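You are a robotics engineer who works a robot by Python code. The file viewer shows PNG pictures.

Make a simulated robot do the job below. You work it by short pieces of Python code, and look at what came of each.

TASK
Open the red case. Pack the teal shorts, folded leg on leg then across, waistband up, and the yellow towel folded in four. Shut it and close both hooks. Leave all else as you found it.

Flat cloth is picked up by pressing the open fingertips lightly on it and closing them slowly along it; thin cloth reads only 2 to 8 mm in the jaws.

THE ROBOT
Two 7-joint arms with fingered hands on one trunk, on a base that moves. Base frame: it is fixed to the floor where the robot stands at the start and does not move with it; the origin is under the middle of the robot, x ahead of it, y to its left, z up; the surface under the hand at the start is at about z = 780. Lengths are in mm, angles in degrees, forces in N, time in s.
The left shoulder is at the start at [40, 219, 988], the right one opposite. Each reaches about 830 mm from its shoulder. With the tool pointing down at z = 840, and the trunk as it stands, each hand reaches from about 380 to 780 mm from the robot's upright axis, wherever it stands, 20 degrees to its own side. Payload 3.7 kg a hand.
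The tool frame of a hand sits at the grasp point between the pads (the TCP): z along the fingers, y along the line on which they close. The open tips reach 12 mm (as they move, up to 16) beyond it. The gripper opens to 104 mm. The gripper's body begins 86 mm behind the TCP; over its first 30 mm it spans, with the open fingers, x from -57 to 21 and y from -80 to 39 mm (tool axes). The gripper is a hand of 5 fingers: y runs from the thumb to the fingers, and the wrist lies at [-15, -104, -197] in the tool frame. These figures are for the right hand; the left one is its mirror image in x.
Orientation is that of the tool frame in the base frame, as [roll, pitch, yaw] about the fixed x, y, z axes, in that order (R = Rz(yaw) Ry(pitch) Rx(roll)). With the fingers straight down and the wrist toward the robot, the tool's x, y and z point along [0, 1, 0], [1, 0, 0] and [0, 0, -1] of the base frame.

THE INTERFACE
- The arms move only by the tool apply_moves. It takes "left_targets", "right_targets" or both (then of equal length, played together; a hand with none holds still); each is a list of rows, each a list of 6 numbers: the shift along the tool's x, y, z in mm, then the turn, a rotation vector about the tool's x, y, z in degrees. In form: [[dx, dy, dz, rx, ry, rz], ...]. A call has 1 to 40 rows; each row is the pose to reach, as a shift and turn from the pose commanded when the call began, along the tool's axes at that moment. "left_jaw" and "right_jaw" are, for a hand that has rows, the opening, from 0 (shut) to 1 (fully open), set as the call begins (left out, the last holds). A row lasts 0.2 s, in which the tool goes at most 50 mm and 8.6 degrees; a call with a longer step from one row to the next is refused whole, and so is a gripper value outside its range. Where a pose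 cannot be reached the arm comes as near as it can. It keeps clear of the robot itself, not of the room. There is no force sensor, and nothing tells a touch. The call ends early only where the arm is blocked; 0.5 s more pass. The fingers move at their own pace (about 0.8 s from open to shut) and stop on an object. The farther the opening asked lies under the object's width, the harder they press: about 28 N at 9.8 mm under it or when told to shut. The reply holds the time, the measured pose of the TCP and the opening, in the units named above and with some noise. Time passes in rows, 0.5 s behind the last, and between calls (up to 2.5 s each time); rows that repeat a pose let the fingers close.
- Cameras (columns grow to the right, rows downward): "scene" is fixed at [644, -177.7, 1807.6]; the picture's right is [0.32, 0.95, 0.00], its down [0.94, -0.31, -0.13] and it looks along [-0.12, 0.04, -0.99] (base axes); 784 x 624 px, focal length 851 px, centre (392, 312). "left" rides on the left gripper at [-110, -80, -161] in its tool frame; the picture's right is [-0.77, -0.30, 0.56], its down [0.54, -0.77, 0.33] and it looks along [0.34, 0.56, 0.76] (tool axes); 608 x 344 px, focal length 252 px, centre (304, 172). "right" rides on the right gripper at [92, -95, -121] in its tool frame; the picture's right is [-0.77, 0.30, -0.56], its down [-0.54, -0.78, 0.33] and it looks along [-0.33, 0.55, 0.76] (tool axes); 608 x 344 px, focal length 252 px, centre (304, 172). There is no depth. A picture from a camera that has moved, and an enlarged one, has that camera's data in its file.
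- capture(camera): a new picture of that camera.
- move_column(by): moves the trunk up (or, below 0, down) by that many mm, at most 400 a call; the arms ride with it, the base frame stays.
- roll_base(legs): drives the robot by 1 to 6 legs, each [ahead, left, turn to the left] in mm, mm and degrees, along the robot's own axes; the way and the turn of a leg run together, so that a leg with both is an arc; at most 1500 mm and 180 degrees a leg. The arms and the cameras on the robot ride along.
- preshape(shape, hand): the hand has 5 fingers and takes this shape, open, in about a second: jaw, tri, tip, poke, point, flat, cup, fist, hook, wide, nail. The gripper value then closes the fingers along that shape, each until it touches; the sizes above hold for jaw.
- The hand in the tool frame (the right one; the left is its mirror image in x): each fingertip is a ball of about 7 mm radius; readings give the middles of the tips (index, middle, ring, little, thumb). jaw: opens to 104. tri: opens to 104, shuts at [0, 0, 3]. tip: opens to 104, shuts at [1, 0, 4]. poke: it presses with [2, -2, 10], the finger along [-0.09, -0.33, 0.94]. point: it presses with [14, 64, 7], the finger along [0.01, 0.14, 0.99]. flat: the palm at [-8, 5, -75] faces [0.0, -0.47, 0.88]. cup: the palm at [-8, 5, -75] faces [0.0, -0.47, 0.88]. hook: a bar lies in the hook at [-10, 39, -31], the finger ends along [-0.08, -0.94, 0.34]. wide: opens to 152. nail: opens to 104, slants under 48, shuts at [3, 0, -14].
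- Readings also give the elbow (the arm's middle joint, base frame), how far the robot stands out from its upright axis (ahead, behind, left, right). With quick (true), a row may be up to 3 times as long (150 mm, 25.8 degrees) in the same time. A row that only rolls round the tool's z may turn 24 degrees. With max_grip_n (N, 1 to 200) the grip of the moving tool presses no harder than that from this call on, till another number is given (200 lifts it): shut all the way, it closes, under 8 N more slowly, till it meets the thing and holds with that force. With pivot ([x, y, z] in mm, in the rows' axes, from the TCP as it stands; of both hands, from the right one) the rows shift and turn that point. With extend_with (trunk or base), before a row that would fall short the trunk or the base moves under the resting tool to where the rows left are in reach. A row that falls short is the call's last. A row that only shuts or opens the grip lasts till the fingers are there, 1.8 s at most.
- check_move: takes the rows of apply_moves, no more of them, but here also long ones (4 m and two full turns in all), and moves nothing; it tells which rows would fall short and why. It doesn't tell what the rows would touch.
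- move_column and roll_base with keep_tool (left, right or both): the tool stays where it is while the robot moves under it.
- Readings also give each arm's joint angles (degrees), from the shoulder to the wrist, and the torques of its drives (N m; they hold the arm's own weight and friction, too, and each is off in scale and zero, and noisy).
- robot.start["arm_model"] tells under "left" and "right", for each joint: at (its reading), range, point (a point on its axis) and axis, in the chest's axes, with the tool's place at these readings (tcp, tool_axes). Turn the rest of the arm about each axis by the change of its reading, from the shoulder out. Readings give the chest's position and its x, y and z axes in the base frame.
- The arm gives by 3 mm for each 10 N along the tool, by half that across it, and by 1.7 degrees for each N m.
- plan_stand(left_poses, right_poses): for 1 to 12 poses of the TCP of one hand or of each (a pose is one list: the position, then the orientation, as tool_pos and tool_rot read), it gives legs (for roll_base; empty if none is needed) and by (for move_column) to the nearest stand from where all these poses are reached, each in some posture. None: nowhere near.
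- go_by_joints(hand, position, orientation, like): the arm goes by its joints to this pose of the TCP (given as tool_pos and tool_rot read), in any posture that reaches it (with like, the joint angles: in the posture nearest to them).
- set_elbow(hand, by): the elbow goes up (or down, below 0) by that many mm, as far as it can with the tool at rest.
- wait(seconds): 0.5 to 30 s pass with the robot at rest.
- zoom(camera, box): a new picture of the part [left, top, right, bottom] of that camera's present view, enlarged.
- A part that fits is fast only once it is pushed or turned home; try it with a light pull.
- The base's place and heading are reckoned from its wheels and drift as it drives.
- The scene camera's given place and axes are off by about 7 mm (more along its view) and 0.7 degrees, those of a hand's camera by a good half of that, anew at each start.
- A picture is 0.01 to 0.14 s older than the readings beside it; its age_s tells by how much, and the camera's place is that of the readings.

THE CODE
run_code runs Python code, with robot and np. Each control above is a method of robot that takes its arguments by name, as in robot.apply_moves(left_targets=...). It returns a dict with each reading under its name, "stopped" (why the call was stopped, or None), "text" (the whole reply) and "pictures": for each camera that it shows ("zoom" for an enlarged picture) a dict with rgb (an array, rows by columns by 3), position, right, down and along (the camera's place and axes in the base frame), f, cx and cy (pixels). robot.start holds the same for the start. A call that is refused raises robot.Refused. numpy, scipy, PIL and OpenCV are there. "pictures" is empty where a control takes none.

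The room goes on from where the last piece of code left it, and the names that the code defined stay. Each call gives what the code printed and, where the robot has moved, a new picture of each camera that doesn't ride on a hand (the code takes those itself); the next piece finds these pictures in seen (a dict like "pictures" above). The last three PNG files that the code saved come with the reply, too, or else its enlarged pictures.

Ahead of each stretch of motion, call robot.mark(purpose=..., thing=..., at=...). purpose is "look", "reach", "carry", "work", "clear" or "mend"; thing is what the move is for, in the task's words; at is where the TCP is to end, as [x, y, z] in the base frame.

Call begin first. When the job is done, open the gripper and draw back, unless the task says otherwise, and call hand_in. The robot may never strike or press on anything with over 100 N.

Request:
begin()

```text
The code runs in /workdir/runs/start0.
t: 0.0
left_tool_pos: [574.9, 128.6, 899.3]
left_tool_rot: [179.8, 0.1, 90.4]
left_gripper_width: 103.6
left_shape: jaw
left_fingertips: [[-6.1, 58.2, 2.8], [10.5, 59.0, 3.8], [27.6, 60.2, -1.0], [42.9, 57.8, -18.7], [0.3, -59.2, 1.7]]
left_joint angles: [66.2, 13.6, -29.6, 93.3, 26.6, -111.6, 32.4]
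left_joint torques: [23.83, -0.23, 2.63, 2.48, -0.52, 0.48, -0.03]
left_elbow: [331.0, 283.9, 878.9]
right_tool_pos: [432.6, -243.5, 993.2]
right_tool_rot: [179.9, -0.2, 89.6]
right_gripper_width: 103.6
right_shape: jaw
right_fingertips: [[5.5, 58.4, 3.2], [-10.9, 59.2, 4.2], [-28.5, 58.5, 0.3], [-42.9, 56.6, -18.8], [0.0, -59.3, 2.7]]
right_joint angles: [-10.3, 133.9, 32.1, 117.1, 107.3, -57.5, 51.6]
right_joint torques: [7.42, 6.62, 5.31, -4.86, -0.51, 0.51, -0.11]
right_elbow: [97.0, -439.9, 1209.2]
trunk travel left (down, up): [-225.0, 246.0]
robot x, y, heading: [1.9, 1.9, -0.2]
stands out: [650.0, 430.0, 350.0, 520.0]
chest position: [1.1, -0.8, 987.6]
chest axes: [[1.0, 0.0, -0.0013], [0.0, 1.0, 0.0008], [0.0013, -0.0008, 1.0]]
at 0 s; pictures: scene
```

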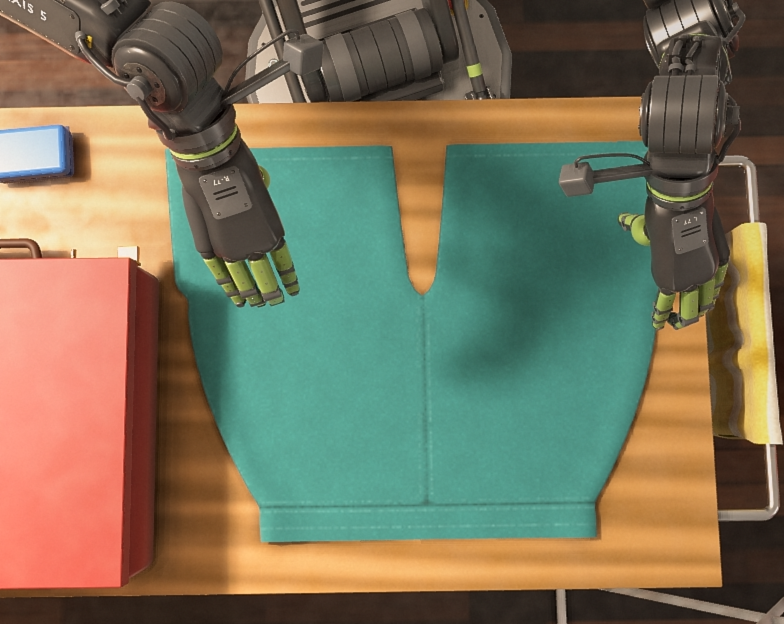

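```python
import numpy as np, json
from PIL import Image
print(robot.start.keys())
for k,v in robot.start.items():
    if k not in ('pictures','text'): print(k,v)
for c in ['left','right']:
    r=robot.capture(camera=c)
    p=r['pictures'][c]
    print({k:v for k,v in p.items() if k!='rgb'})
    Image.fromarray(p['rgb']).resize((1216,688),Image.LANCZOS).save(f'{c}.png')
p=robot.start['pictures']['scene']
print({k:v for k,v in p.items() if k!='rgb'})
Image.fromarray(p['rgb']).resize((1568,1248),Image.LANCZOS).save('scene.png')
```

```text
dict_keys(['stopped', 'text', 't', 'left_tool_pos', 'left_tool_rot', 'left_gripper_width', 'left_shape', 'left_fingertips', 'left_joint angles', 'left_joint torques', 'left_elbow', 'right_tool_pos', 'right_tool_rot', 'right_gripper_width', 'right_shape', 'right_fingertips', 'right_joint angles', 'right_joint torques', 'right_elbow', 'trunk travel left (down, up)', 'robot x, y, heading', 'stands out', 'chest position', 'chest axes', 'pictures', 'arm_model'])
stopped None
t 0.0
left_tool_pos [574.9, 128.6, 899.3]
left_tool_rot [179.8, 0.1, 90.4]
left_gripper_width 103.6
left_shape jaw
left_fingertips [[-6.1, 58.2, 2.8], [10.5, 59.0, 3.8], [27.6, 60.2, -1.0], [42.9, 57.8, -18.7], [0.3, -59.2, 1.7]]
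left_joint angles [66.2, 13.6, -29.6, 93.3, 26.6, -111.6, 32.4]
left_joint torques [23.83, -0.23, 2.63, 2.48, -0.52, 0.48, -0.03]
left_elbow [331.0, 283.9, 878.9]
right_tool_pos [432.6, -243.5, 993.2]
right_tool_rot [179.9, -0.2, 89.6]
right_gripper_width 103.6
right_shape jaw
right_fingertips [[5.5, 58.4, 3.2], [-10.9, 59.2, 4.2], [-28.5, 58.5, 0.3], [-42.9, 56.6, -18.8], [0.0, -59.3, 2.7]]
right_joint angles [-10.3, 133.9, 32.1, 117.1, 107.3, -57.5, 51.6]
right_joint torques [7.42, 6.62, 5.31, -4.86, -0.51, 0.51, -0.11]
right_elbow [97.0, -439.9, 1209.2]
trunk travel left (down, up) [-225.0, 246.0]
robot x, y, heading [1.9, 1.9, -0.2]
stands out [650.0, 430.0, 350.0, 520.0]
chest position [1.1, -0.8, 987.6]
chest axes [[1.0, 0.0, -0.0013], [0.0, 1.0, 0.0008], [0.0013, -0.0008, 1.0]]
arm_model {'left': {'at': [66.16, 13.62, -29.6, 93.34, 26.6, -111.61, 32.38], 'range': [[-66.0, 170.0], [-23.0, 147.0], [-147.0, 147.0], [2.0, 144.0], [-164.0, 164.0], [-115.0, 115.0], [-172.0, 172.0]], 'point': [[38.8, 151.4, 0.5], [38.8, 219.9, 0.5], [123.4, 242.3, -36.8], [330.0, 285.0, -108.9], [386.2, 243.0, -43.6], [466.7, 144.9, 109.9], [500.1, 145.0, 66.2]], 'axis': [[0.0, -1.0, 0.0008], [0.403, 0.0007, 0.9152], [-0.8894, -0.2352, 0.3919], [-0.0117, -0.8455, -0.5339], [-0.4042, 0.4923, -0.7708], [-0.4199, -0.8486, -0.3218], [-0.6066, -0.0013, 0.795]], 'slides': [False, False, False, False, False, False, False], 'tcp': [572.4, 130.0, -86.7], 'tool_axes': [[-0.007, 1.0, -0.0036], [1.0, 0.007, 0.006], [0.006, -0.0036, -1.0]]}, 'right': {'at': [-10.28, 133.89, 32.13, 117.07, 107.29, -57.51, 51.58], 'range': [[-66.0, 170.0], [-23.0, 147.0], [-147.0, 147.0], [2.0, 144.0], [-164.0, 164.0], [-115.0, 115.0], [-172.0, 172.0]], 'point': [[38.8, -149.8, 0.8], [38.8, -218.3, 0.8], [50.5, -286.9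, 65.8], [95.8, -439.4, 222.0], [176.1, -387.4, 226.0], [324.8, -256.7, 204.3], [358.1, -256.8, 160.5]], 'axis': [[0.0, -1.0, 0.0008], [-0.9842, 0.0001, 0.1773], [0.1229, -0.7201, 0.6829], [-0.4153, 0.5876, 0.6944], [0.7467, 0.6563, -0.1088], [0.6196, -0.6266, 0.4728], [0.6053, -0.0021, -0.796]], 'slides': [False, False, False, False, False, False, False], 'tcp': [430.2, -241.9, 7.6], 'tool_axes': [[0.0065, 1.0, 0.0023], [1.0, -0.0065, 0.0043], [0.0043, 0.0023, -1.0]]}}
{'position': array([ 494.1,   18. , 1060.4]), 'right': array([-0.2895, -0.7742, -0.5629]), 'down': array([-0.7772,  0.5334, -0.3338]), 'along': array([ 0.5587,  0.3408, -0.7561]), 'f': 252.1, 'cx': 304.0, 'cy': 172.0, 'age_s': 0.119}
{'position': array([ 338.6, -151.6, 1115.7]), 'right': array([ 0.2961, -0.7769,  0.5556]), 'down': array([-0.7795, -0.5327, -0.3295]), 'along': array([ 0.552 , -0.3355, -0.7633]), 'f': 252.1, 'cx': 304.0, 'cy': 172.0, 'age_s': 0.118}
{'position': array([ 644. , -177.7, 1807.6]), 'right': array([0.3155, 0.9489, 0.    ]), 'down': array([ 0.9409, -0.3129, -0.1295]), 'along': array([-0.1229,  0.0408, -0.9916]), 'f': 851.1, 'cx': 392.0, 'cy': 312.0, 'age_s': 0.109}
at 0 s; pictures: left.png, right.png, scene.png
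```

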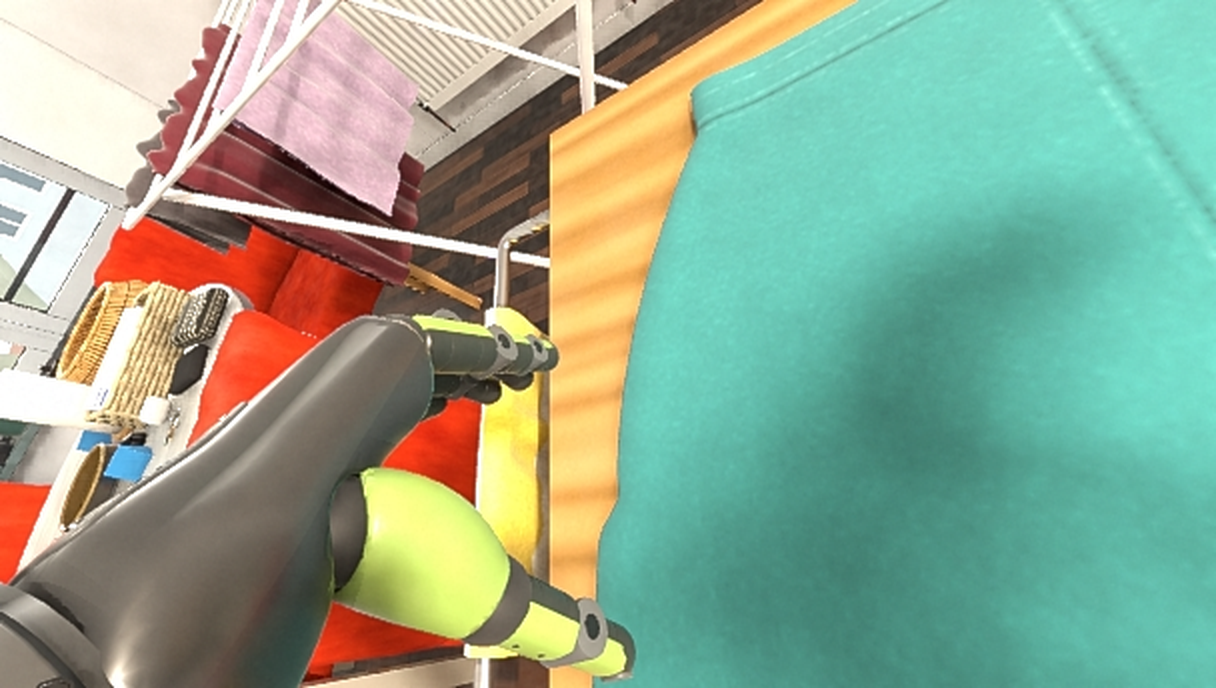

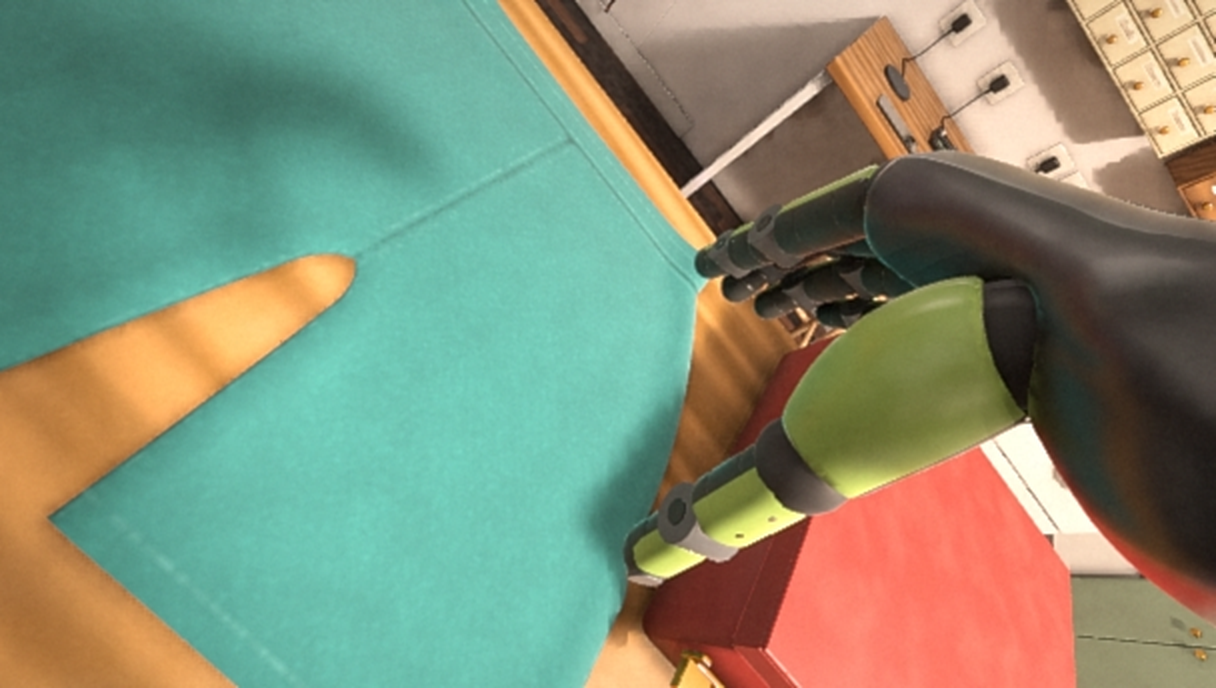

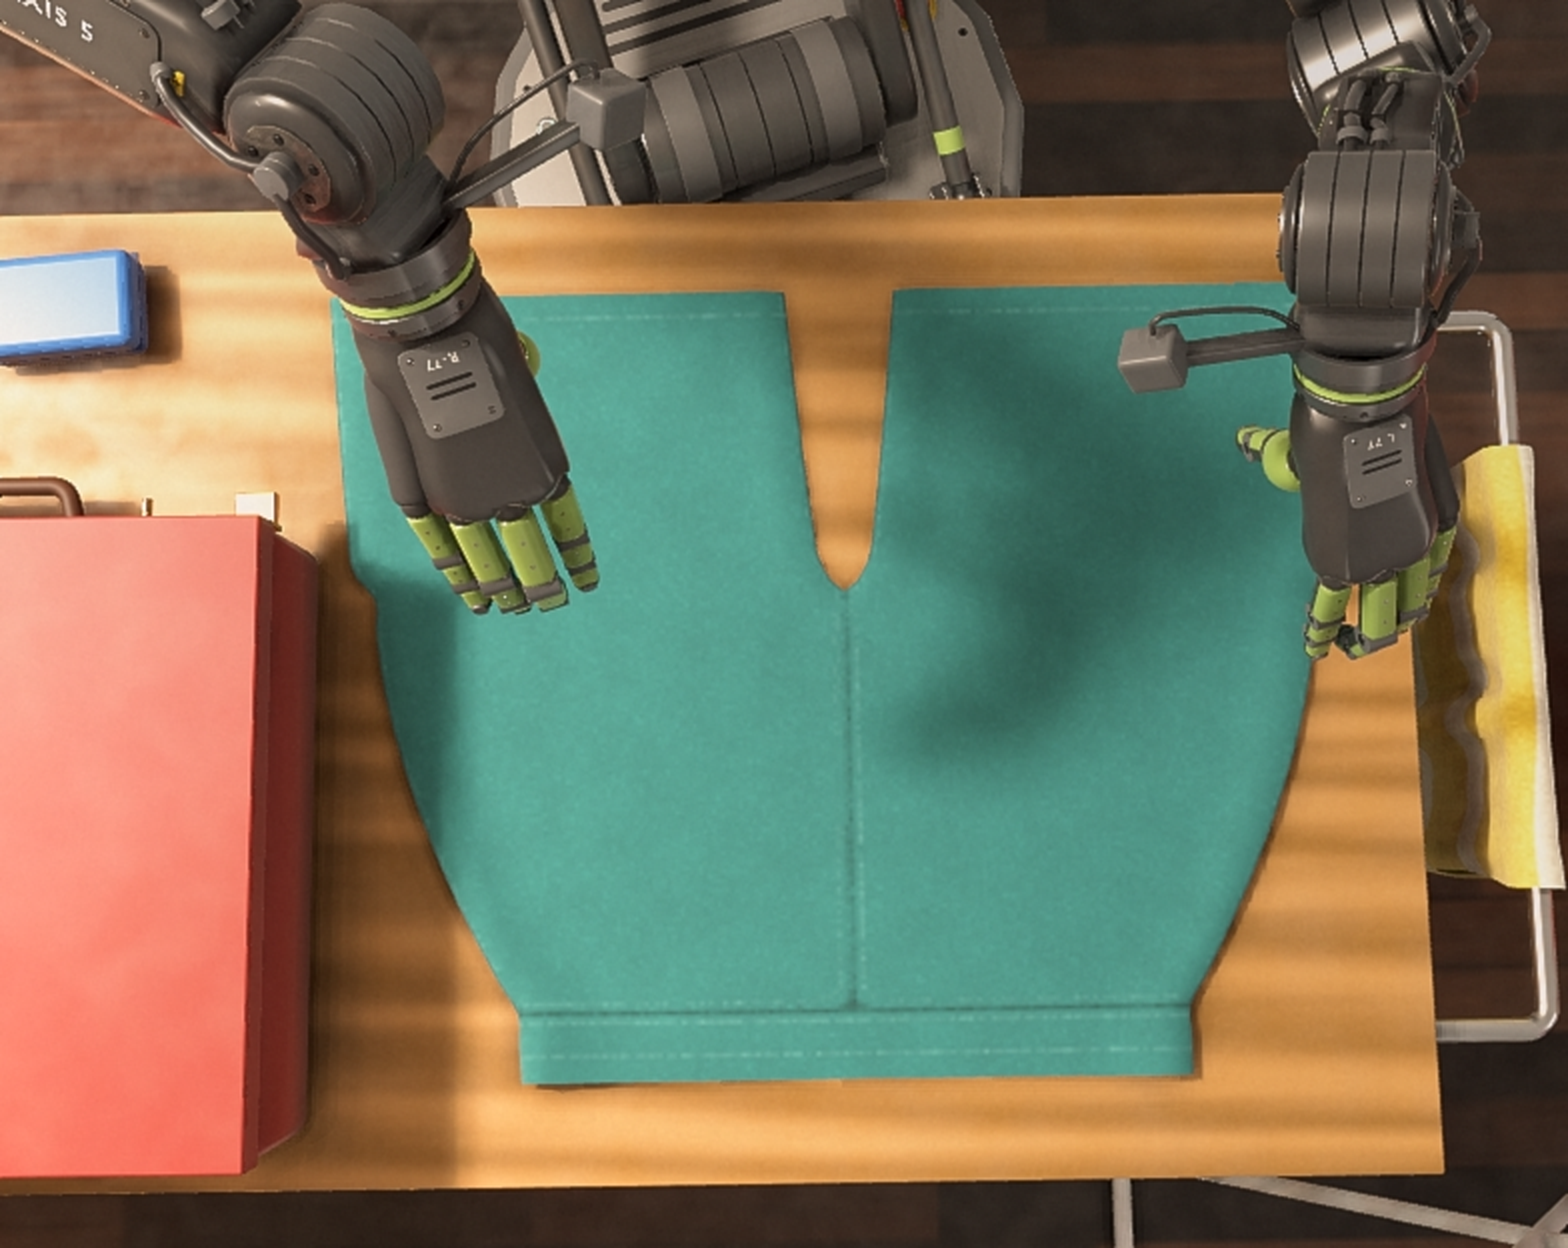

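```python
from scipy.spatial.transform import Rotation as Rot, Slerp
import cv2
from PIL import ImageDraw
np.set_printoptions(precision=1,suppress=True)
S0=robot.start['pictures']['scene']
def ray(p,u,v):
    d=np.array(p['along'])+np.array(p['right'])*(u-p['cx'])/p['f']+np.array(p['down'])*(v-p['cy'])/p['f']
    return np.array(p['position'],float),d/np.linalg.norm(d)
def onz(p,u,v,z):
    o,d=ray(p,u,v); return o+d*(z-o[2])/d[2]
def proj(p,P):
    q=np.array(P,float)-p['position']; z=q@p['along']
    return np.array([p['cx']+p['f']*(q@p['right'])/z,p['cy']+p['f']*(q@p['down'])/z])
def tri(obs):
    A=np.zeros((3,3));b=np.zeros(3)
    for p,u,v in obs:
        o,d=ray(p,u,v);M=np.eye(3)-np.outer(d,d);A+=M;b+=M@o
    X=np.linalg.solve(A,b)
    return X,[np.linalg.norm(np.cross(X-ray(p,u,v)[0],ray(p,u,v)[1])) for p,u,v in obs]
pts=dict(tab_nearL=(0,107),tab_nearR=(640,97),tab_farR=(722,586),tab_farL=(0,596),tabR=(707,320),
hemRo=(166,149),hemRi=(392,146),hemLi=(446,144.5),hemLo=(660,141),crotch=(422,295),wR=(261,542),wL=(596,538),wRb=(260,506),wLb=(596,501),wmid=(428,540),hipR=(177,287),
casebot1=(159,281),casebot2=(154,563))
for k,(u,v) in pts.items(): print(k,onz(S0,u,v,780))
L0=robot.capture(camera='left')['pictures']['left'];R0=robot.capture(camera='right')['pictures']['right']
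print('tabcorner',tri([(S0,722,586),(L0,550/2,134/2)]))
print('waistL',tri([(S0,596,538),(L0,692/2,92/2)]))
print('hemRi',tri([(S0,392,146),(R0,50/2,518/2)]))
print('crotch',tri([(S0,422,295),(R0,355/2,265/2)]))
print('seam',tri([(S0,427,503),(R0,572/2,141/2)]))
print('case top corner',tri([(S0,129,258),(R0,765/2,648/2)]))
z=robot.zoom(camera='scene',box=[0,200,180,330]); Image.fromarray(z['pictures']['zoom']['rgb']).save('z1.png')
z=robot.zoom(camera='scene',box=[600,130,784,540]); Image.fromarray(z['pictures']['zoom']['rgb']).save('z2.png')
z=robot.zoom(camera='right',box=[280,250,450,344]); Image.fromarray(z['pictures']['zoom']['rgb']).save('z3.png')
```

```text
tab_nearL [ 114.5 -521.   780. ]
tab_nearR [356.1 247.  780. ]
tab_farR [944.7 128.6 780. ]
tab_farL [ 689.4 -674.9  780. ]
tabR [646.8 225.  780. ]
hemRo [ 232.8 -338.5  780. ]
hemRi [318.2 -69.4 780. ]
hemLi [337.6  -4.8 780. ]
hemLo [417.7 250.6 780. ]
crotch [508.3 -94.1 780. ]
wR [ 726.9 -367.7  780. ]
wL [846.9   7.7 780. ]
wRb [ 686.9 -356.5  780. ]
wLb [806.8  22.5 780. ]
wmid [ 786.7 -180.6  780. ]
hipR [ 404.5 -375.1  780. ]
casebot1 [ 390.4 -393.8  780. ]
casebot2 [ 710.2 -493.9  780. ]
tabcorner (array([941.3, 122.2, 791.4]), [np.float64(2.8663847142727525), np.float64(2.866384714272808)])
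waistL (array([842.4,   0.7, 797.3]), [np.float64(4.018097960631881), np.float64(4.018097960631927)])
hemRi (array([327.5, -76. , 803. ]), [np.float64(4.494806173511329), np.float64(4.494806173511284)])
crotch (array([ 510.4, -100.7,  791.5]), [np.float64(5.735533386046622), np.float64(5.735533386046633)])
seam (array([ 743.7, -175.6,  794.9]), [np.float64(7.440254483357247), np.float64(7.440254483357242)])
case top corner (array([ 385.9, -391.8,  904.2]), [np.float64(0.8304332114977226), np.float64(0.8304332114975039)])
at 0 s; pictures: z1.png, z2.png, z3.png
```

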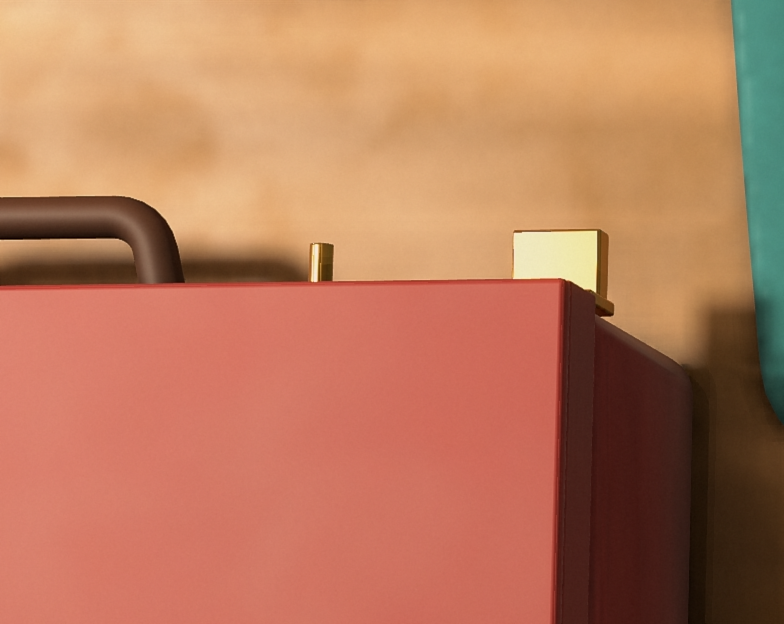

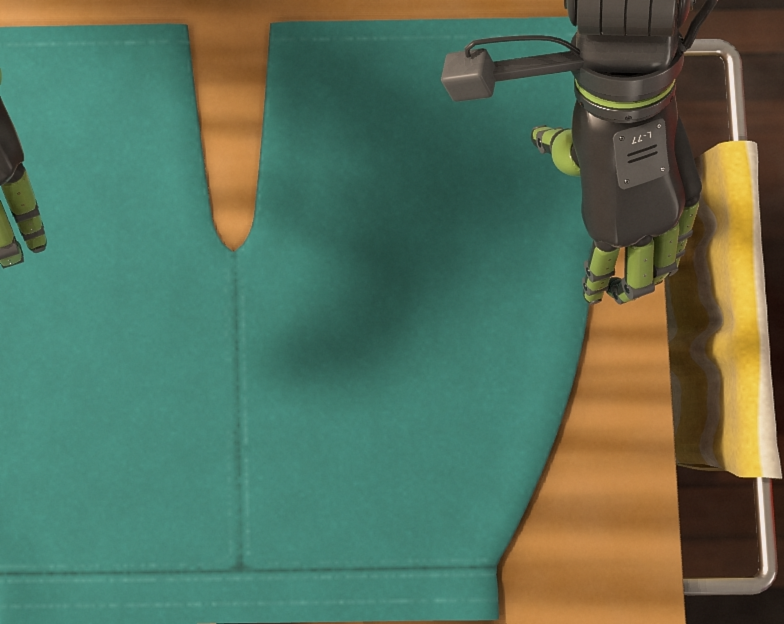

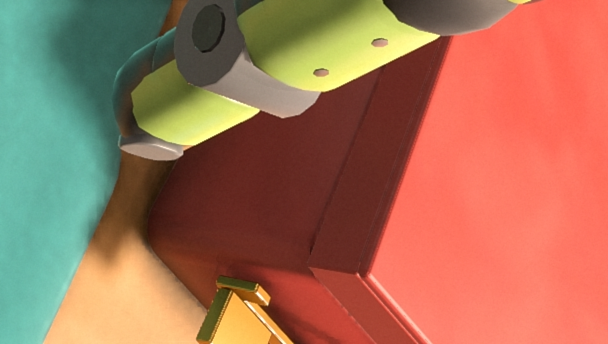

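```python
TH=np.radians(-17.5)
RT=Rot.from_euler('z',TH).as_matrix()   # table frame -> base frame
def T2B(p): return RT@np.array(p,float)
def B2T(p): return RT.T@np.array(p,float)
for k,(u,v) in pts.items(): print(k,B2T(onz(S0,u,v,782)))
for z in (890,900):
    print(z,'case near-left',B2T(onz(S0,129,258,z)),'far-left',B2T(onz(S0,122,586,z)),'near edge@0',B2T(onz(S0,0,259.5,z)),'R0: nl',B2T(onz(R0,383,324,z)),'far right',B2T(onz(R0,536,287.5,z)), B2T(onz(R0,536,343,z)), B2T(onz(R0,491,225,z)))
print('tab',B2T(onz(S0,118,253,870)),B2T(onz(S0,138,253,870)),'pin',B2T(onz(S0,74,250,870)),'handle',B2T(onz(S0,38,245,850)))
print('blue',B2T(onz(S0,68,125,820)),B2T(onz(S0,70,175,820)),B2T(onz(S0,0,130,820)))
print('rail',B2T(tri([(S0,775,505),(L0,503/2,245/2)])[0]),tri([(S0,775,505),(L0,503/2,245/2)])[1])
print('towel far',B2T(tri([(S0,773,443),(L0,501/2,308/2)])[0]),'near',B2T(tri([(S0,755,222),(L0,483/2,658/2)])[0]))
AM=robot.start['arm_model']
def fk(side,q,allp=False):
    m=AM[side]; R=np.eye(3); t=np.zeros(3); P=[];A=[]
    for i in range(7):
        a=np.array(m['axis'][i]);a=a/np.linalg.norm(a);p=np.array(m['point'][i])
        P.append(R@p+t);A.append(R@a)
        Ri=Rot.from_rotvec(a*np.radians(q[i]-m['at'][i])).as_matrix()
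        t=R@(p-Ri@p)+t; R=R@Ri
    Rt=R@np.array(m['tool_axes']).T; pt=R@np.array(m['tcp'])+t
    return (pt,Rt,np.array(P),np.array(A)) if allp else (pt,Rt)
def ik(side,p,R,q0,it=80,w=0.0,qref=None):
    q=np.array(q0,float); rg=np.array(AM[side]['range'])
    for _ in range(it):
        pt,Rt,P,A=fk(side,q,True)
        e=np.r_[p-pt,200*Rot.from_matrix(R@Rt.T).as_rotvec()]
        J=np.vstack([np.cross(A,pt-P).T,200*A.T])
        if np.linalg.norm(e)<0.3 and _>8: break
        n=np.linalg.norm(e)
        if n>60: e=e*60/n
        Jp=J.T@np.linalg.inv(J@J.T+100*np.eye(6))
        mid=rg.mean(1);hw=(rg[:,1]-rg[:,0])/2
        g=-((q-mid)/hw)**5*0.15
        if qref is not None: g=g+w*np.radians(np.array(qref)-q)
        dq=Jp@e+(np.eye(7)-np.linalg.pinv(J)@J)@g
        q=np.clip(q+np.degrees(dq),rg[:,0]+2,rg[:,1]-2)
    pt,Rt,P,A=fk(side,q,True)
    return q,np.linalg.norm(p-pt),np.degrees(Rot.from_matrix(R@Rt.T).magnitude()),P
# mirror test
qr=AM['right']['at']
for sg in ([1,1,-1,1,-1,1,-1],[1,1,1,1,1,1,1],[1,1,-1,1,-1,-1,-1],[1,1,1,1,1,-1,1]):
    print(sg,fk('left',np.array(qr)*sg)[0])
```

```text
tab_nearL [ 266.7 -461.5  782. ]
tab_nearR [266.1 342.1 782. ]
tab_farR [861.9 406.  782. ]
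tab_farL [ 860.1 -435.4  782. ]
tabR [549.4 408.3 782. ]
hemRo [ 324.5 -252.2  782. ]
hemRi [325.   29.5 782. ]
hemLi [324.1  96.8 782. ]
hemLo [323.7 364.  782. ]
crotch [513.4  63.1 782. ]
wR [ 803.5 -131.8  782. ]
wL [805.1 261.6 782. ]
wRb [ 762.1 -133.2  782. ]
wLb [762.5 263.6 782. ]
wmid [804.3  64.3 782. ]
hipR [ 498.9 -235.6  782. ]
casebot1 [ 491.1 -257.7  782. ]
casebot2 [ 825.5 -256.9  782. ]
890 case near-left [ 483.6 -261.4  890. ] far-left [ 831.7 -260.2  890. ] near edge@0 [ 483.1 -402.7  890. ] R0: nl [ 493.8 -273.6  890. ] far right [ 836.2 -655.6  890. ] [ 703.9 -639.7  890. ] [ 844.9 -468.8  890. ]
900 case near-left [ 485.6 -258.3  900. ] far-left [ 829.9 -257.1  900. ] near edge@0 [ 485.1 -398.1  900. ] R0: nl [ 488.3 -263.4  900. ] far right [ 815.5 -628.4  900. ] [ 689.  -613.2  900. ] [ 823.8 -449.9  900. ]
tab [ 473.7 -280.1  870. ] [ 474.1 -257.7  870. ] pin [ 469.5 -329.5  870. ] handle [ 458.8 -378.5  850. ]
blue [ 305.4 -360.6  820. ] [ 367.6 -356.1  820. ] [ 310.4 -442.3  820. ]
rail [772.9 474.8 774.1] [np.float64(3.5265797472282707), np.float64(3.526579747228186)]
towel far [701.6 477.3 771.6] near [421.9 487.2 755.2]
[1, 1, -1, 1, -1, 1, -1] [425.5 297.6 -17.8]
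[1, 1, 1, 1, 1, 1, 1] [430.2 243.5   7.2]
[1, 1, -1, 1, -1, -1, -1] [ 287.5  595.4 -201.5]
[1, 1, 1, 1, 1, -1, 1] [353.   76.3 330.6]
at 0 s; pictures: none, as the robot has not moved
```

```python
RD=np.array([[0,1,0],[1,0,0],[0,0,-1]],float).T  # tool down, wrist toward robot (columns = tool axes)
def ori(yaw=0,tilt=0,side=0):
    # tilt>0: fingers point forward (tool y rises); side: turn about the forward axis; yaw about vertical
    return Rot.from_euler('z',yaw,degrees=True).as_matrix()@Rot.from_euler('y',-tilt,degrees=True).as_matrix()@Rot.from_euler('x',side,degrees=True).as_matrix()@RD
def rpy(R): return Rot.from_matrix(R).as_euler('xyz',degrees=True)
def Rof(r): return Rot.from_euler('xyz',r,degrees=True).as_matrix()
ST={'last':robot.start}
CMD={}
def sync(r,hands=('left','right')):
    for h in hands: CMD[h]=(np.array(r[h+'_tool_pos'],float),Rof(r[h+'_tool_rot']))
def show(r):
    ST['last']=r
    print('t',r['t'],'stopped:',r['stopped'],'| base',r['robot x, y, heading'],'T',B2T([*r['robot x, y, heading'][:2],0])[:2],'chest z',r['chest position'][2])
    for h in ('left','right'):
        print(' ',h,'T',B2T(r[h+'_tool_pos']),'rpyT',rpy(RT.T@Rof(r[h+'_tool_rot'])),'w',r[h+'_gripper_width'],'q',np.array(r[h+'_joint angles']),'elbowT',B2T(r[h+'_elbow']))
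sync(robot.start)
ch=np.array(robot.start['chest position'])
pl=np.array([415,190,975.]);Rl=ori(0,15)
q,e,a,P=ik('left',pl-ch,Rl,AM['right']['at']); print(q,e,a,P[3]+ch)
robot.mark(purpose='reach',thing='hooks of the red case',at=list(T2B([415,-255,975])))
r=robot.go_by_joints(hand='left',position=list(pl),orientation=list(rpy(Rl)),like=list(q)); show(r); sync(r)
print(r['text'])
```

```text
[-11.7 133.8  38.3 135.4  80.  -55.   84. ] 0.039660711530144784 0.006762270716546034 [ 101.1  439.6 1208.6]
t 5.1 stopped: None | base [1.9, 1.9, -0.2] T [1.2 2.4] chest z 987.8
  left T [338.7 306.2 974.6] rpyT [165.2   0.1 107.6] w 103.6 q [-12.5 133.   39.4 135.3  80.  -56.1  83.7] elbowT [ -33.9  452.9 1205.1]
  right T [ 485.  -101.7  993.6] rpyT [179.9  -0.2 107.1] w 103.6 q [-10.4 133.9  32.1 117.  107.3 -57.4  51.5] elbowT [ 225.9 -390.1 1210. ]
t: 5.1
left_tool_pos: [415.1, 190.2, 974.6]
left_tool_rot: [165.2, 0.1, 90.1]
left_gripper_width: 103.6
left_shape: jaw
left_fingertips: [[-6.1, 58.2, 2.8], [10.5, 59.0, 3.8], [27.6, 60.2, -1.0], [42.9, 57.8, -18.7], [0.3, -59.2, 1.7]]
left_joint angles: [-12.5, 133.0, 39.4, 135.3, 80.0, -56.1, 83.7]
left_joint torques: [11.08, 3.16, 2.86, -3.38, -0.95, 0.09, -0.01]
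left_elbow: [103.9, 442.1, 1205.1]
right_tool_pos: [432.0, -242.8, 993.6]
right_tool_rot: [179.9, -0.2, 89.6]
right_gripper_width: 103.6
right_shape: jaw
right_fingertips: [[5.5, 58.4, 3.2], [-10.9, 59.2, 4.2], [-28.5, 58.5, 0.3], [-42.9, 56.6, -18.8], [0.0, -59.3, 2.7]]
right_joint angles: [-10.4, 133.9, 32.1, 117.0, 107.3, -57.4, 51.5]
right_joint torques: [7.51, 6.58, 5.43, -4.89, -0.52, 0.54, -0.11]
right_elbow: [98.1, -440.0, 1210.0]
trunk travel left (down, up): [-225.0, 246.0]
robot x, y, heading: [1.9, 1.9, -0.2]
stands out: [500.0, 430.0, 520.0, 520.0]
chest position: [-0.0, 0.0, 987.8]
chest axes: [[1.0, 0.0, 0.0], [0.0, 1.0, 0.0001], [0.0, -0.0001, 1.0]]
at 5 s; pictures: scene
```

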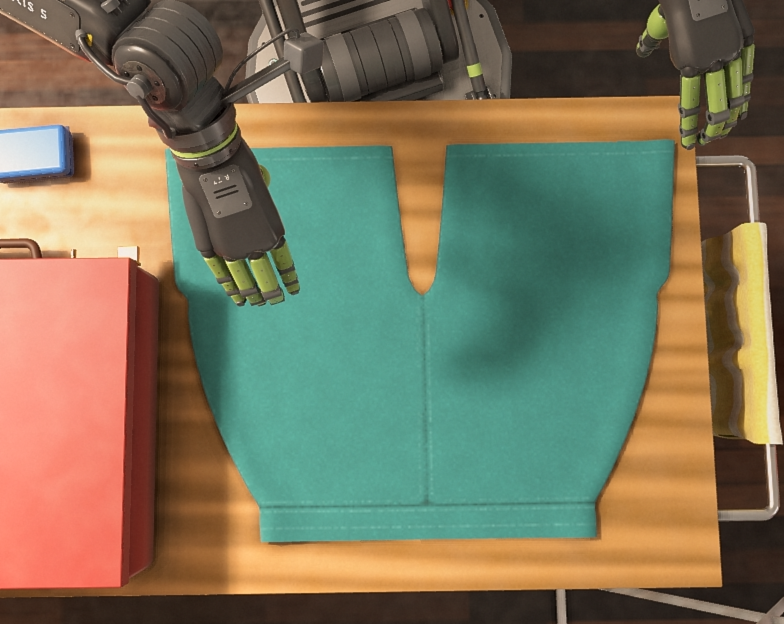

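```python
S1=seen['scene']; st1=ST['last']
L1=robot.capture(camera='left')['pictures']['left']
def save(p,name,s=2):
    im=Image.fromarray(p['rgb']); im.resize((im.width*s,im.height*s),Image.LANCZOS).save(name)
save(L1,'a_left_before.png')
def leg_to(U,V,hd):
    x,y,h=ST['last']['robot x, y, heading']
    tgt=T2B([U,V,0])[:2]; th=np.radians(hd+np.degrees(TH)-h)
    d=Rot.from_euler('z',-h,degrees=True).as_matrix()[:2,:2]@(tgt-np.array([x,y]))
    if abs(th)>1e-4:
        Vm=np.array([[np.sin(th),-(1-np.cos(th))],[1-np.cos(th),np.sin(th)]])/th
        d=np.linalg.solve(Vm,d)
    return [float(d[0]),float(d[1]),float(np.degrees(th))]
lg=leg_to(-10,-445,0); print(lg)
robot.mark(purpose='reach',thing='hooks of the red case',at=list(T2B([405,-255,975])))
r=robot.roll_base(legs=[lg]); show(r); sync(r)
L2=robot.capture(camera='left')['pictures']['left'];R2=robot.capture(camera='right')['pictures']['right']
save(L2,'left.png');save(R2,'right.png')
```

```text
[-78.69710170104905, -442.28224846853556, -17.3]
t 8.0 stopped: None | base [-141.0, -423.5, -17.3] T [  -7.1 -446.3] chest z 987.8
  left T [ 411.4 -258.7  974.8] rpyT [165.2   0.1  90.4] w 103.6 q [-12.5 133.1  39.5 135.2  80.1 -56.1  83.6] elbowT [  99.2   -8.6 1206. ]
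  right T [ 430.2 -691.4  993.9] rpyT [179.9  -0.2  89.9] w 103.6 q [-10.4 133.9  32.1 117.  107.4 -57.4  51.5] elbowT [  96.4 -891.1 1210.1]
at 8 s; pictures: scene, a_left_before.png, left.png, right.png
```

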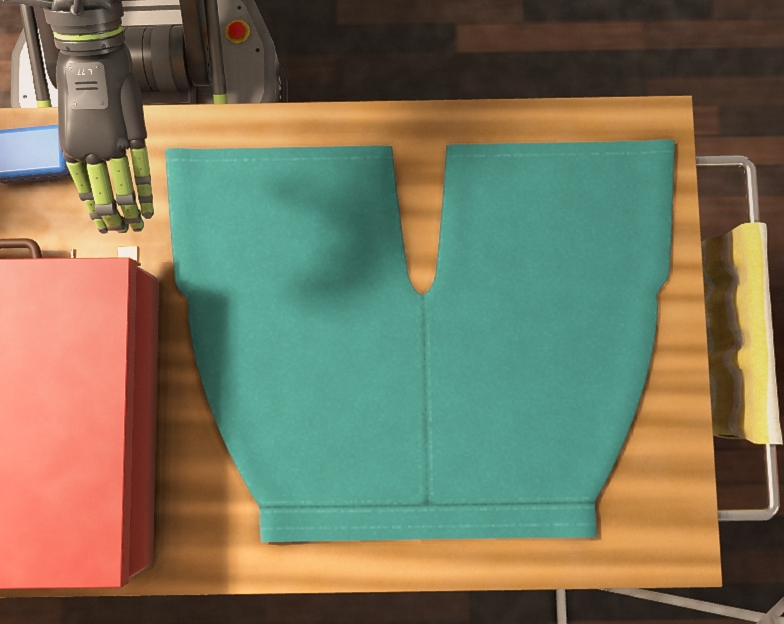

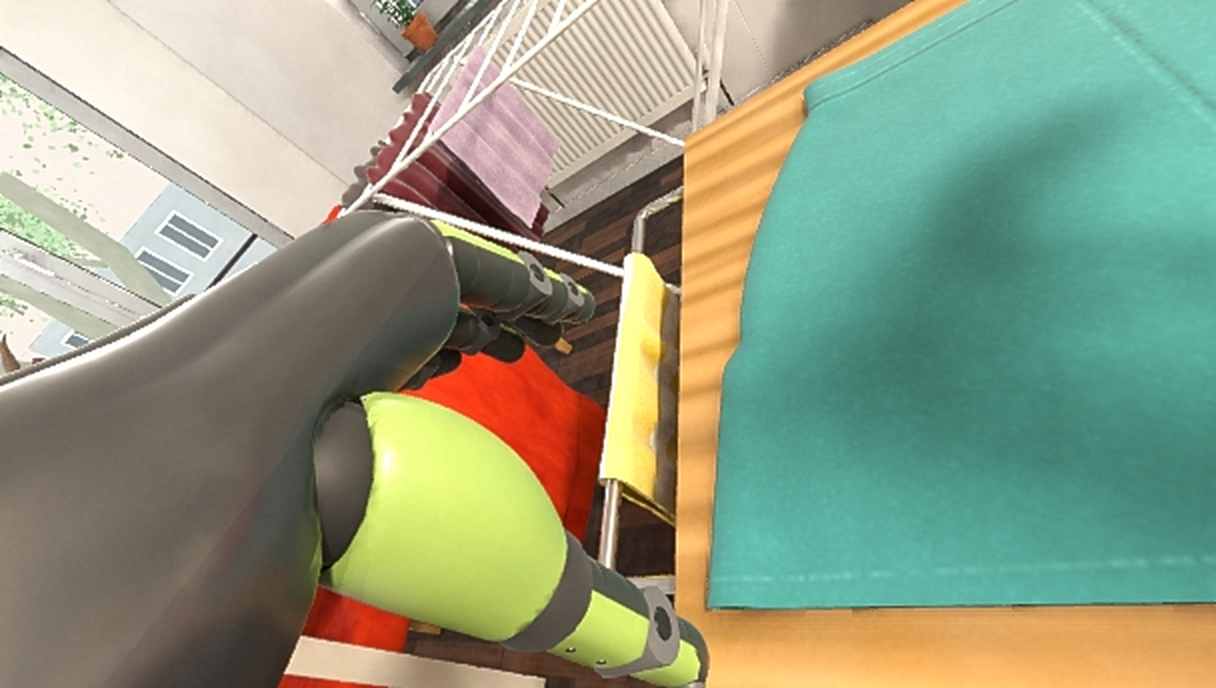

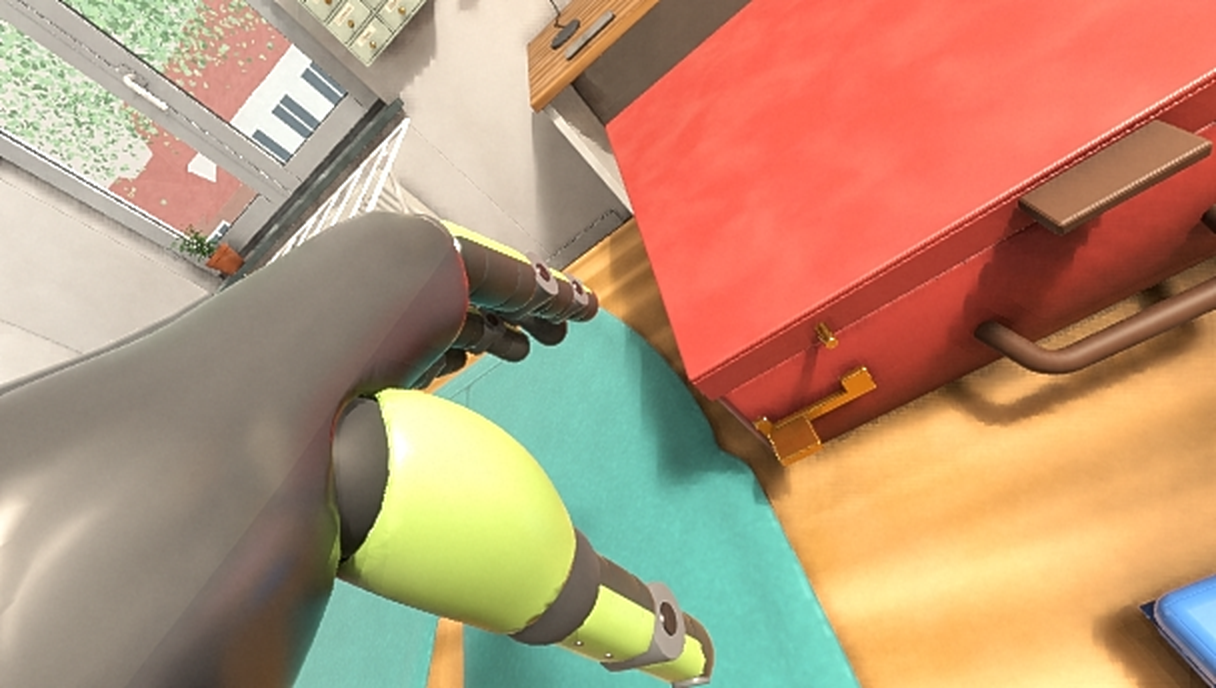

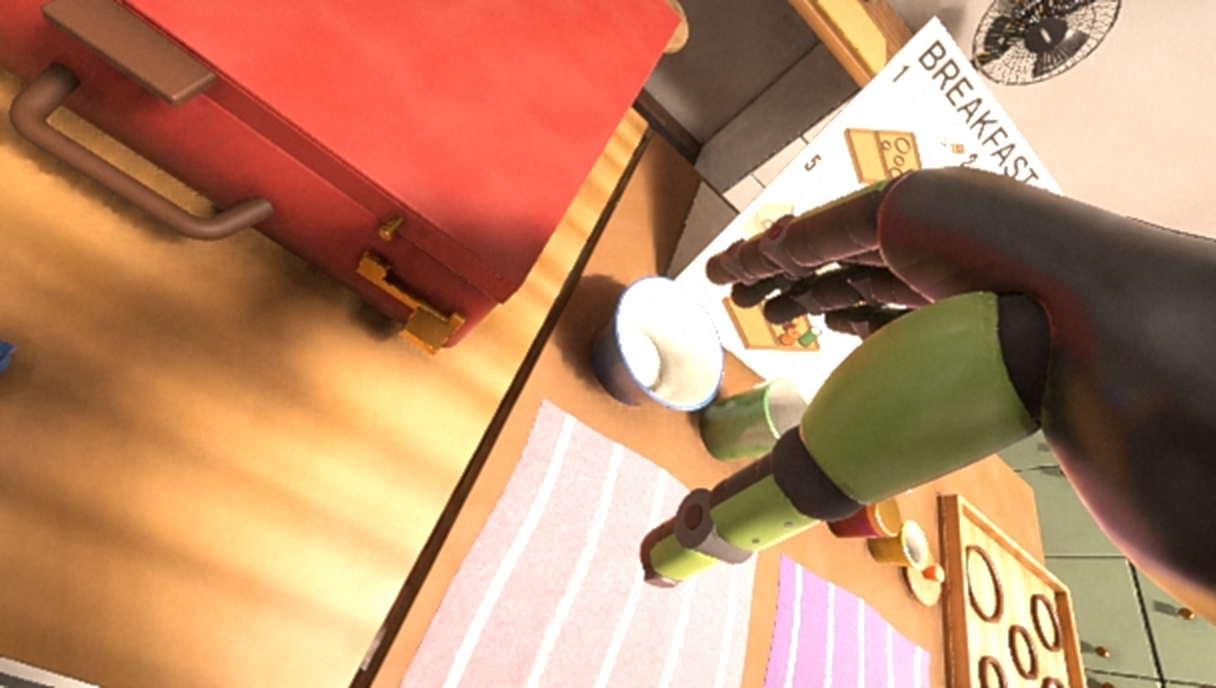

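```python
S2=seen['scene']; st2=ST['last']
def zoom(cam,box,name):
    z=robot.zoom(camera=cam,box=box)['pictures']['zoom']; Image.fromarray(z['rgb']).save(name); return z
ZL=zoom('left',[350,150,474,240],'z1.png')
ZR=zoom('right',[150,95,280,185],'z2.png')
ZT=zoom('left',[460,40,608,200],'z3.png')
for z in (ZL,ZR,ZT): print(z['rgb'].shape,z['f'],z['cx'],z['cy'])
```

```text
(344, 608, 3) 963.7 -108.8 84.1
(344, 608, 3) 963.7 644.2 294.3
(344, 608, 3) 542.1 -45.6 283.8
at 8 s; pictures: z1.png, z2.png, z3.png
```

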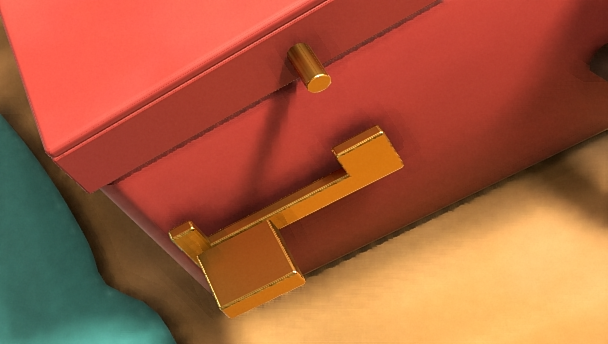

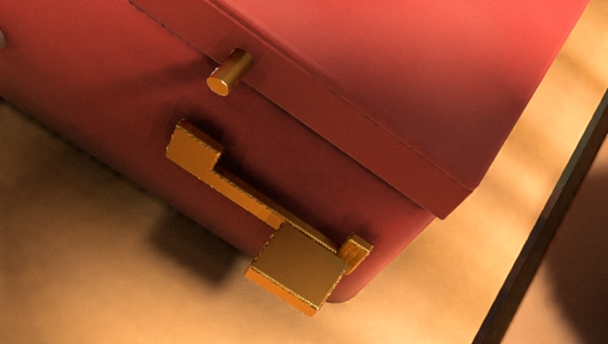

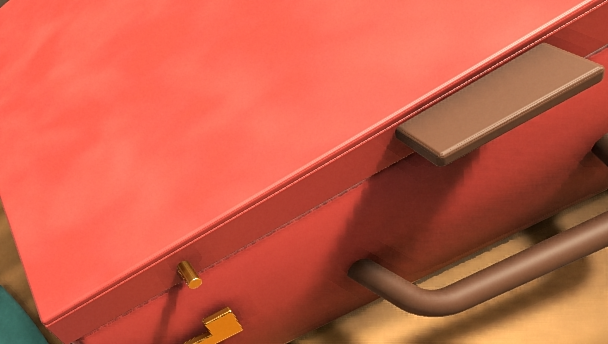

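```python
def T(obs):
    X,e=tri(obs); return B2T(X),np.round(e,1)
ZR2=zoom('right',[0,0,160,130],'z2.png')
ZS=zoom('scene',[0,190,170,325],'z1.png')
print('tab front-left top', T([(ZT,441,158),(R2,43/2,12/2)]))
print('tab front-right top', T([(ZT,603,68),(R2,176/2,97/2)]))
print('tab back-right top', T([(ZT,545,42),(R2,215/2,75/2)]))
print('pin L tip',T([(ZL,319,84),(S0,74.3,250)]))
print('paddle L outer front',T([(ZL,222,308),(S0,137.5,246.5)]))
print('paddle L inner front',T([(ZL,298,271),(S0,118,247)]))
print('lid corner L',T([(ZL,52,156),(S0,129,258)]))
print('lid far corner L',T([(L2,304,63),(S0,122,586)]))
def onU(p,u,v,U):
    o,d=ray(p,u,v);o=B2T(o);d=B2T(d); return o+d*(U-o[0])/d[0]
for z in (895,900,905): print(z,'R corner',B2T(onz(ZR,473,189,z)),'far',B2T(onz(R2,341,10,z)),'L corner',B2T(onz(ZL,52,156,z)),B2T(onz(L2,304,63,z)))
```

```text
tab front-left top (array([ 464.5, -427.1,  892.8]), array([7.9, 7.9]))
tab front-right top (array([ 462.8, -474.9,  895.9]), array([8.6, 8.6]))
tab back-right top (array([ 483.6, -475.9,  896.1]), array([7.6, 7.6]))
pin L tip (array([ 471.6, -330.5,  875.4]), array([3.3, 3.3]))
paddle L outer front (array([ 457.6, -273.9,  823.6]), array([1.8, 1.8]))
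paddle L inner front (array([ 457.8, -297.9,  822.4]), array([2.4, 2.4]))
lid corner L (array([ 484.6, -262.6,  890.9]), array([1.7, 1.7]))
lid far corner L (array([ 832.7, -266.2,  897. ]), array([8.1, 8.1]))
895 R corner [ 491.3 -630.   895. ] far [ 850.8 -641.2  895. ] L corner [ 482.1 -265.3  895. ] [ 847.2 -272.2  895. ]
900 R corner [ 487.7 -629.1  900. ] far [ 839.2 -640.1  900. ] L corner [ 477.6 -267.1  900. ] [ 833.5 -273.8  900. ]
905 R corner [ 484.2 -628.3  905. ] far [ 827.6 -639.   905. ] L corner [ 473.2 -268.8  905. ] [ 819.8 -275.3  905. ]
at 8 s; pictures: z2.png, z1.png
```

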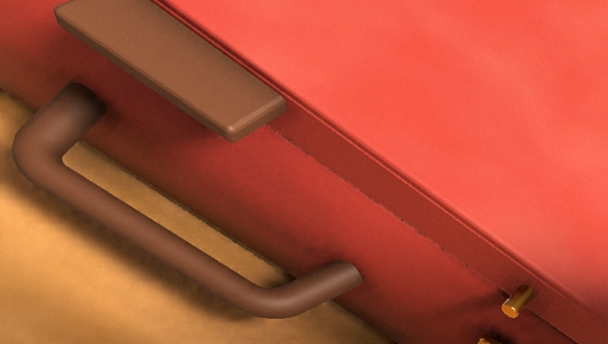

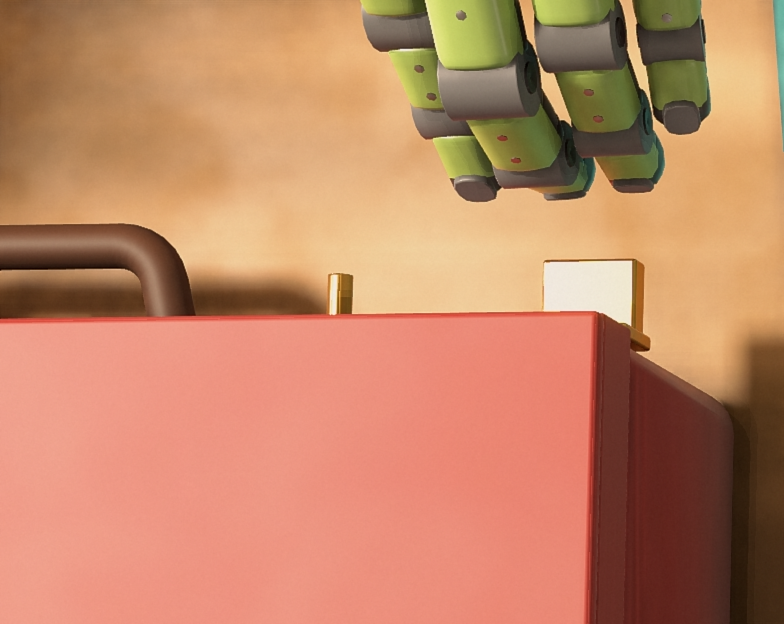

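```python
def crop(p,box,name=None,s=None,marks=(),step=10):
    l,t,r_,b=box; im=Image.fromarray(p['rgb']).crop(box)
    if s is None: s=max(1,int(min(1200/(r_-l),900/(b-t))))
    im=im.resize(((r_-l)*s,(b-t)*s),Image.BICUBIC); d=ImageDraw.Draw(im)
    for u,v in marks:
        x=(u-l)*s;y=(v-t)*s; d.ellipse([x-4,y-4,x+4,y+4],outline=(0,0,255),width=2)
    if name: im.save(name)
    print(name,'box',box,'scale',s)
    return im
def tips(r,h):
    R=Rof(r[h+'_tool_rot']);return [np.array(r[h+'_tool_pos'])+R@np.array(t) for t in r[h+'_fingertips']]
crop(L2,(200,90,400,344),'a.png',4,marks=[proj(L2,t) for t in tips(st2,'left')])
crop(R2,(290,80,490,310),'b.png',4,marks=[proj(R2,t) for t in tips(st2,'right')])
crop(S2,(0,100,200,300),'c.png',5,marks=[proj(S2,t) for t in tips(st2,'left')])
```

```text
a.png box (200, 90, 400, 344) scale 4
b.png box (290, 80, 490, 310) scale 4
c.png box (0, 100, 200, 300) scale 5
at 8 s; pictures: a.png, b.png, c.png
```

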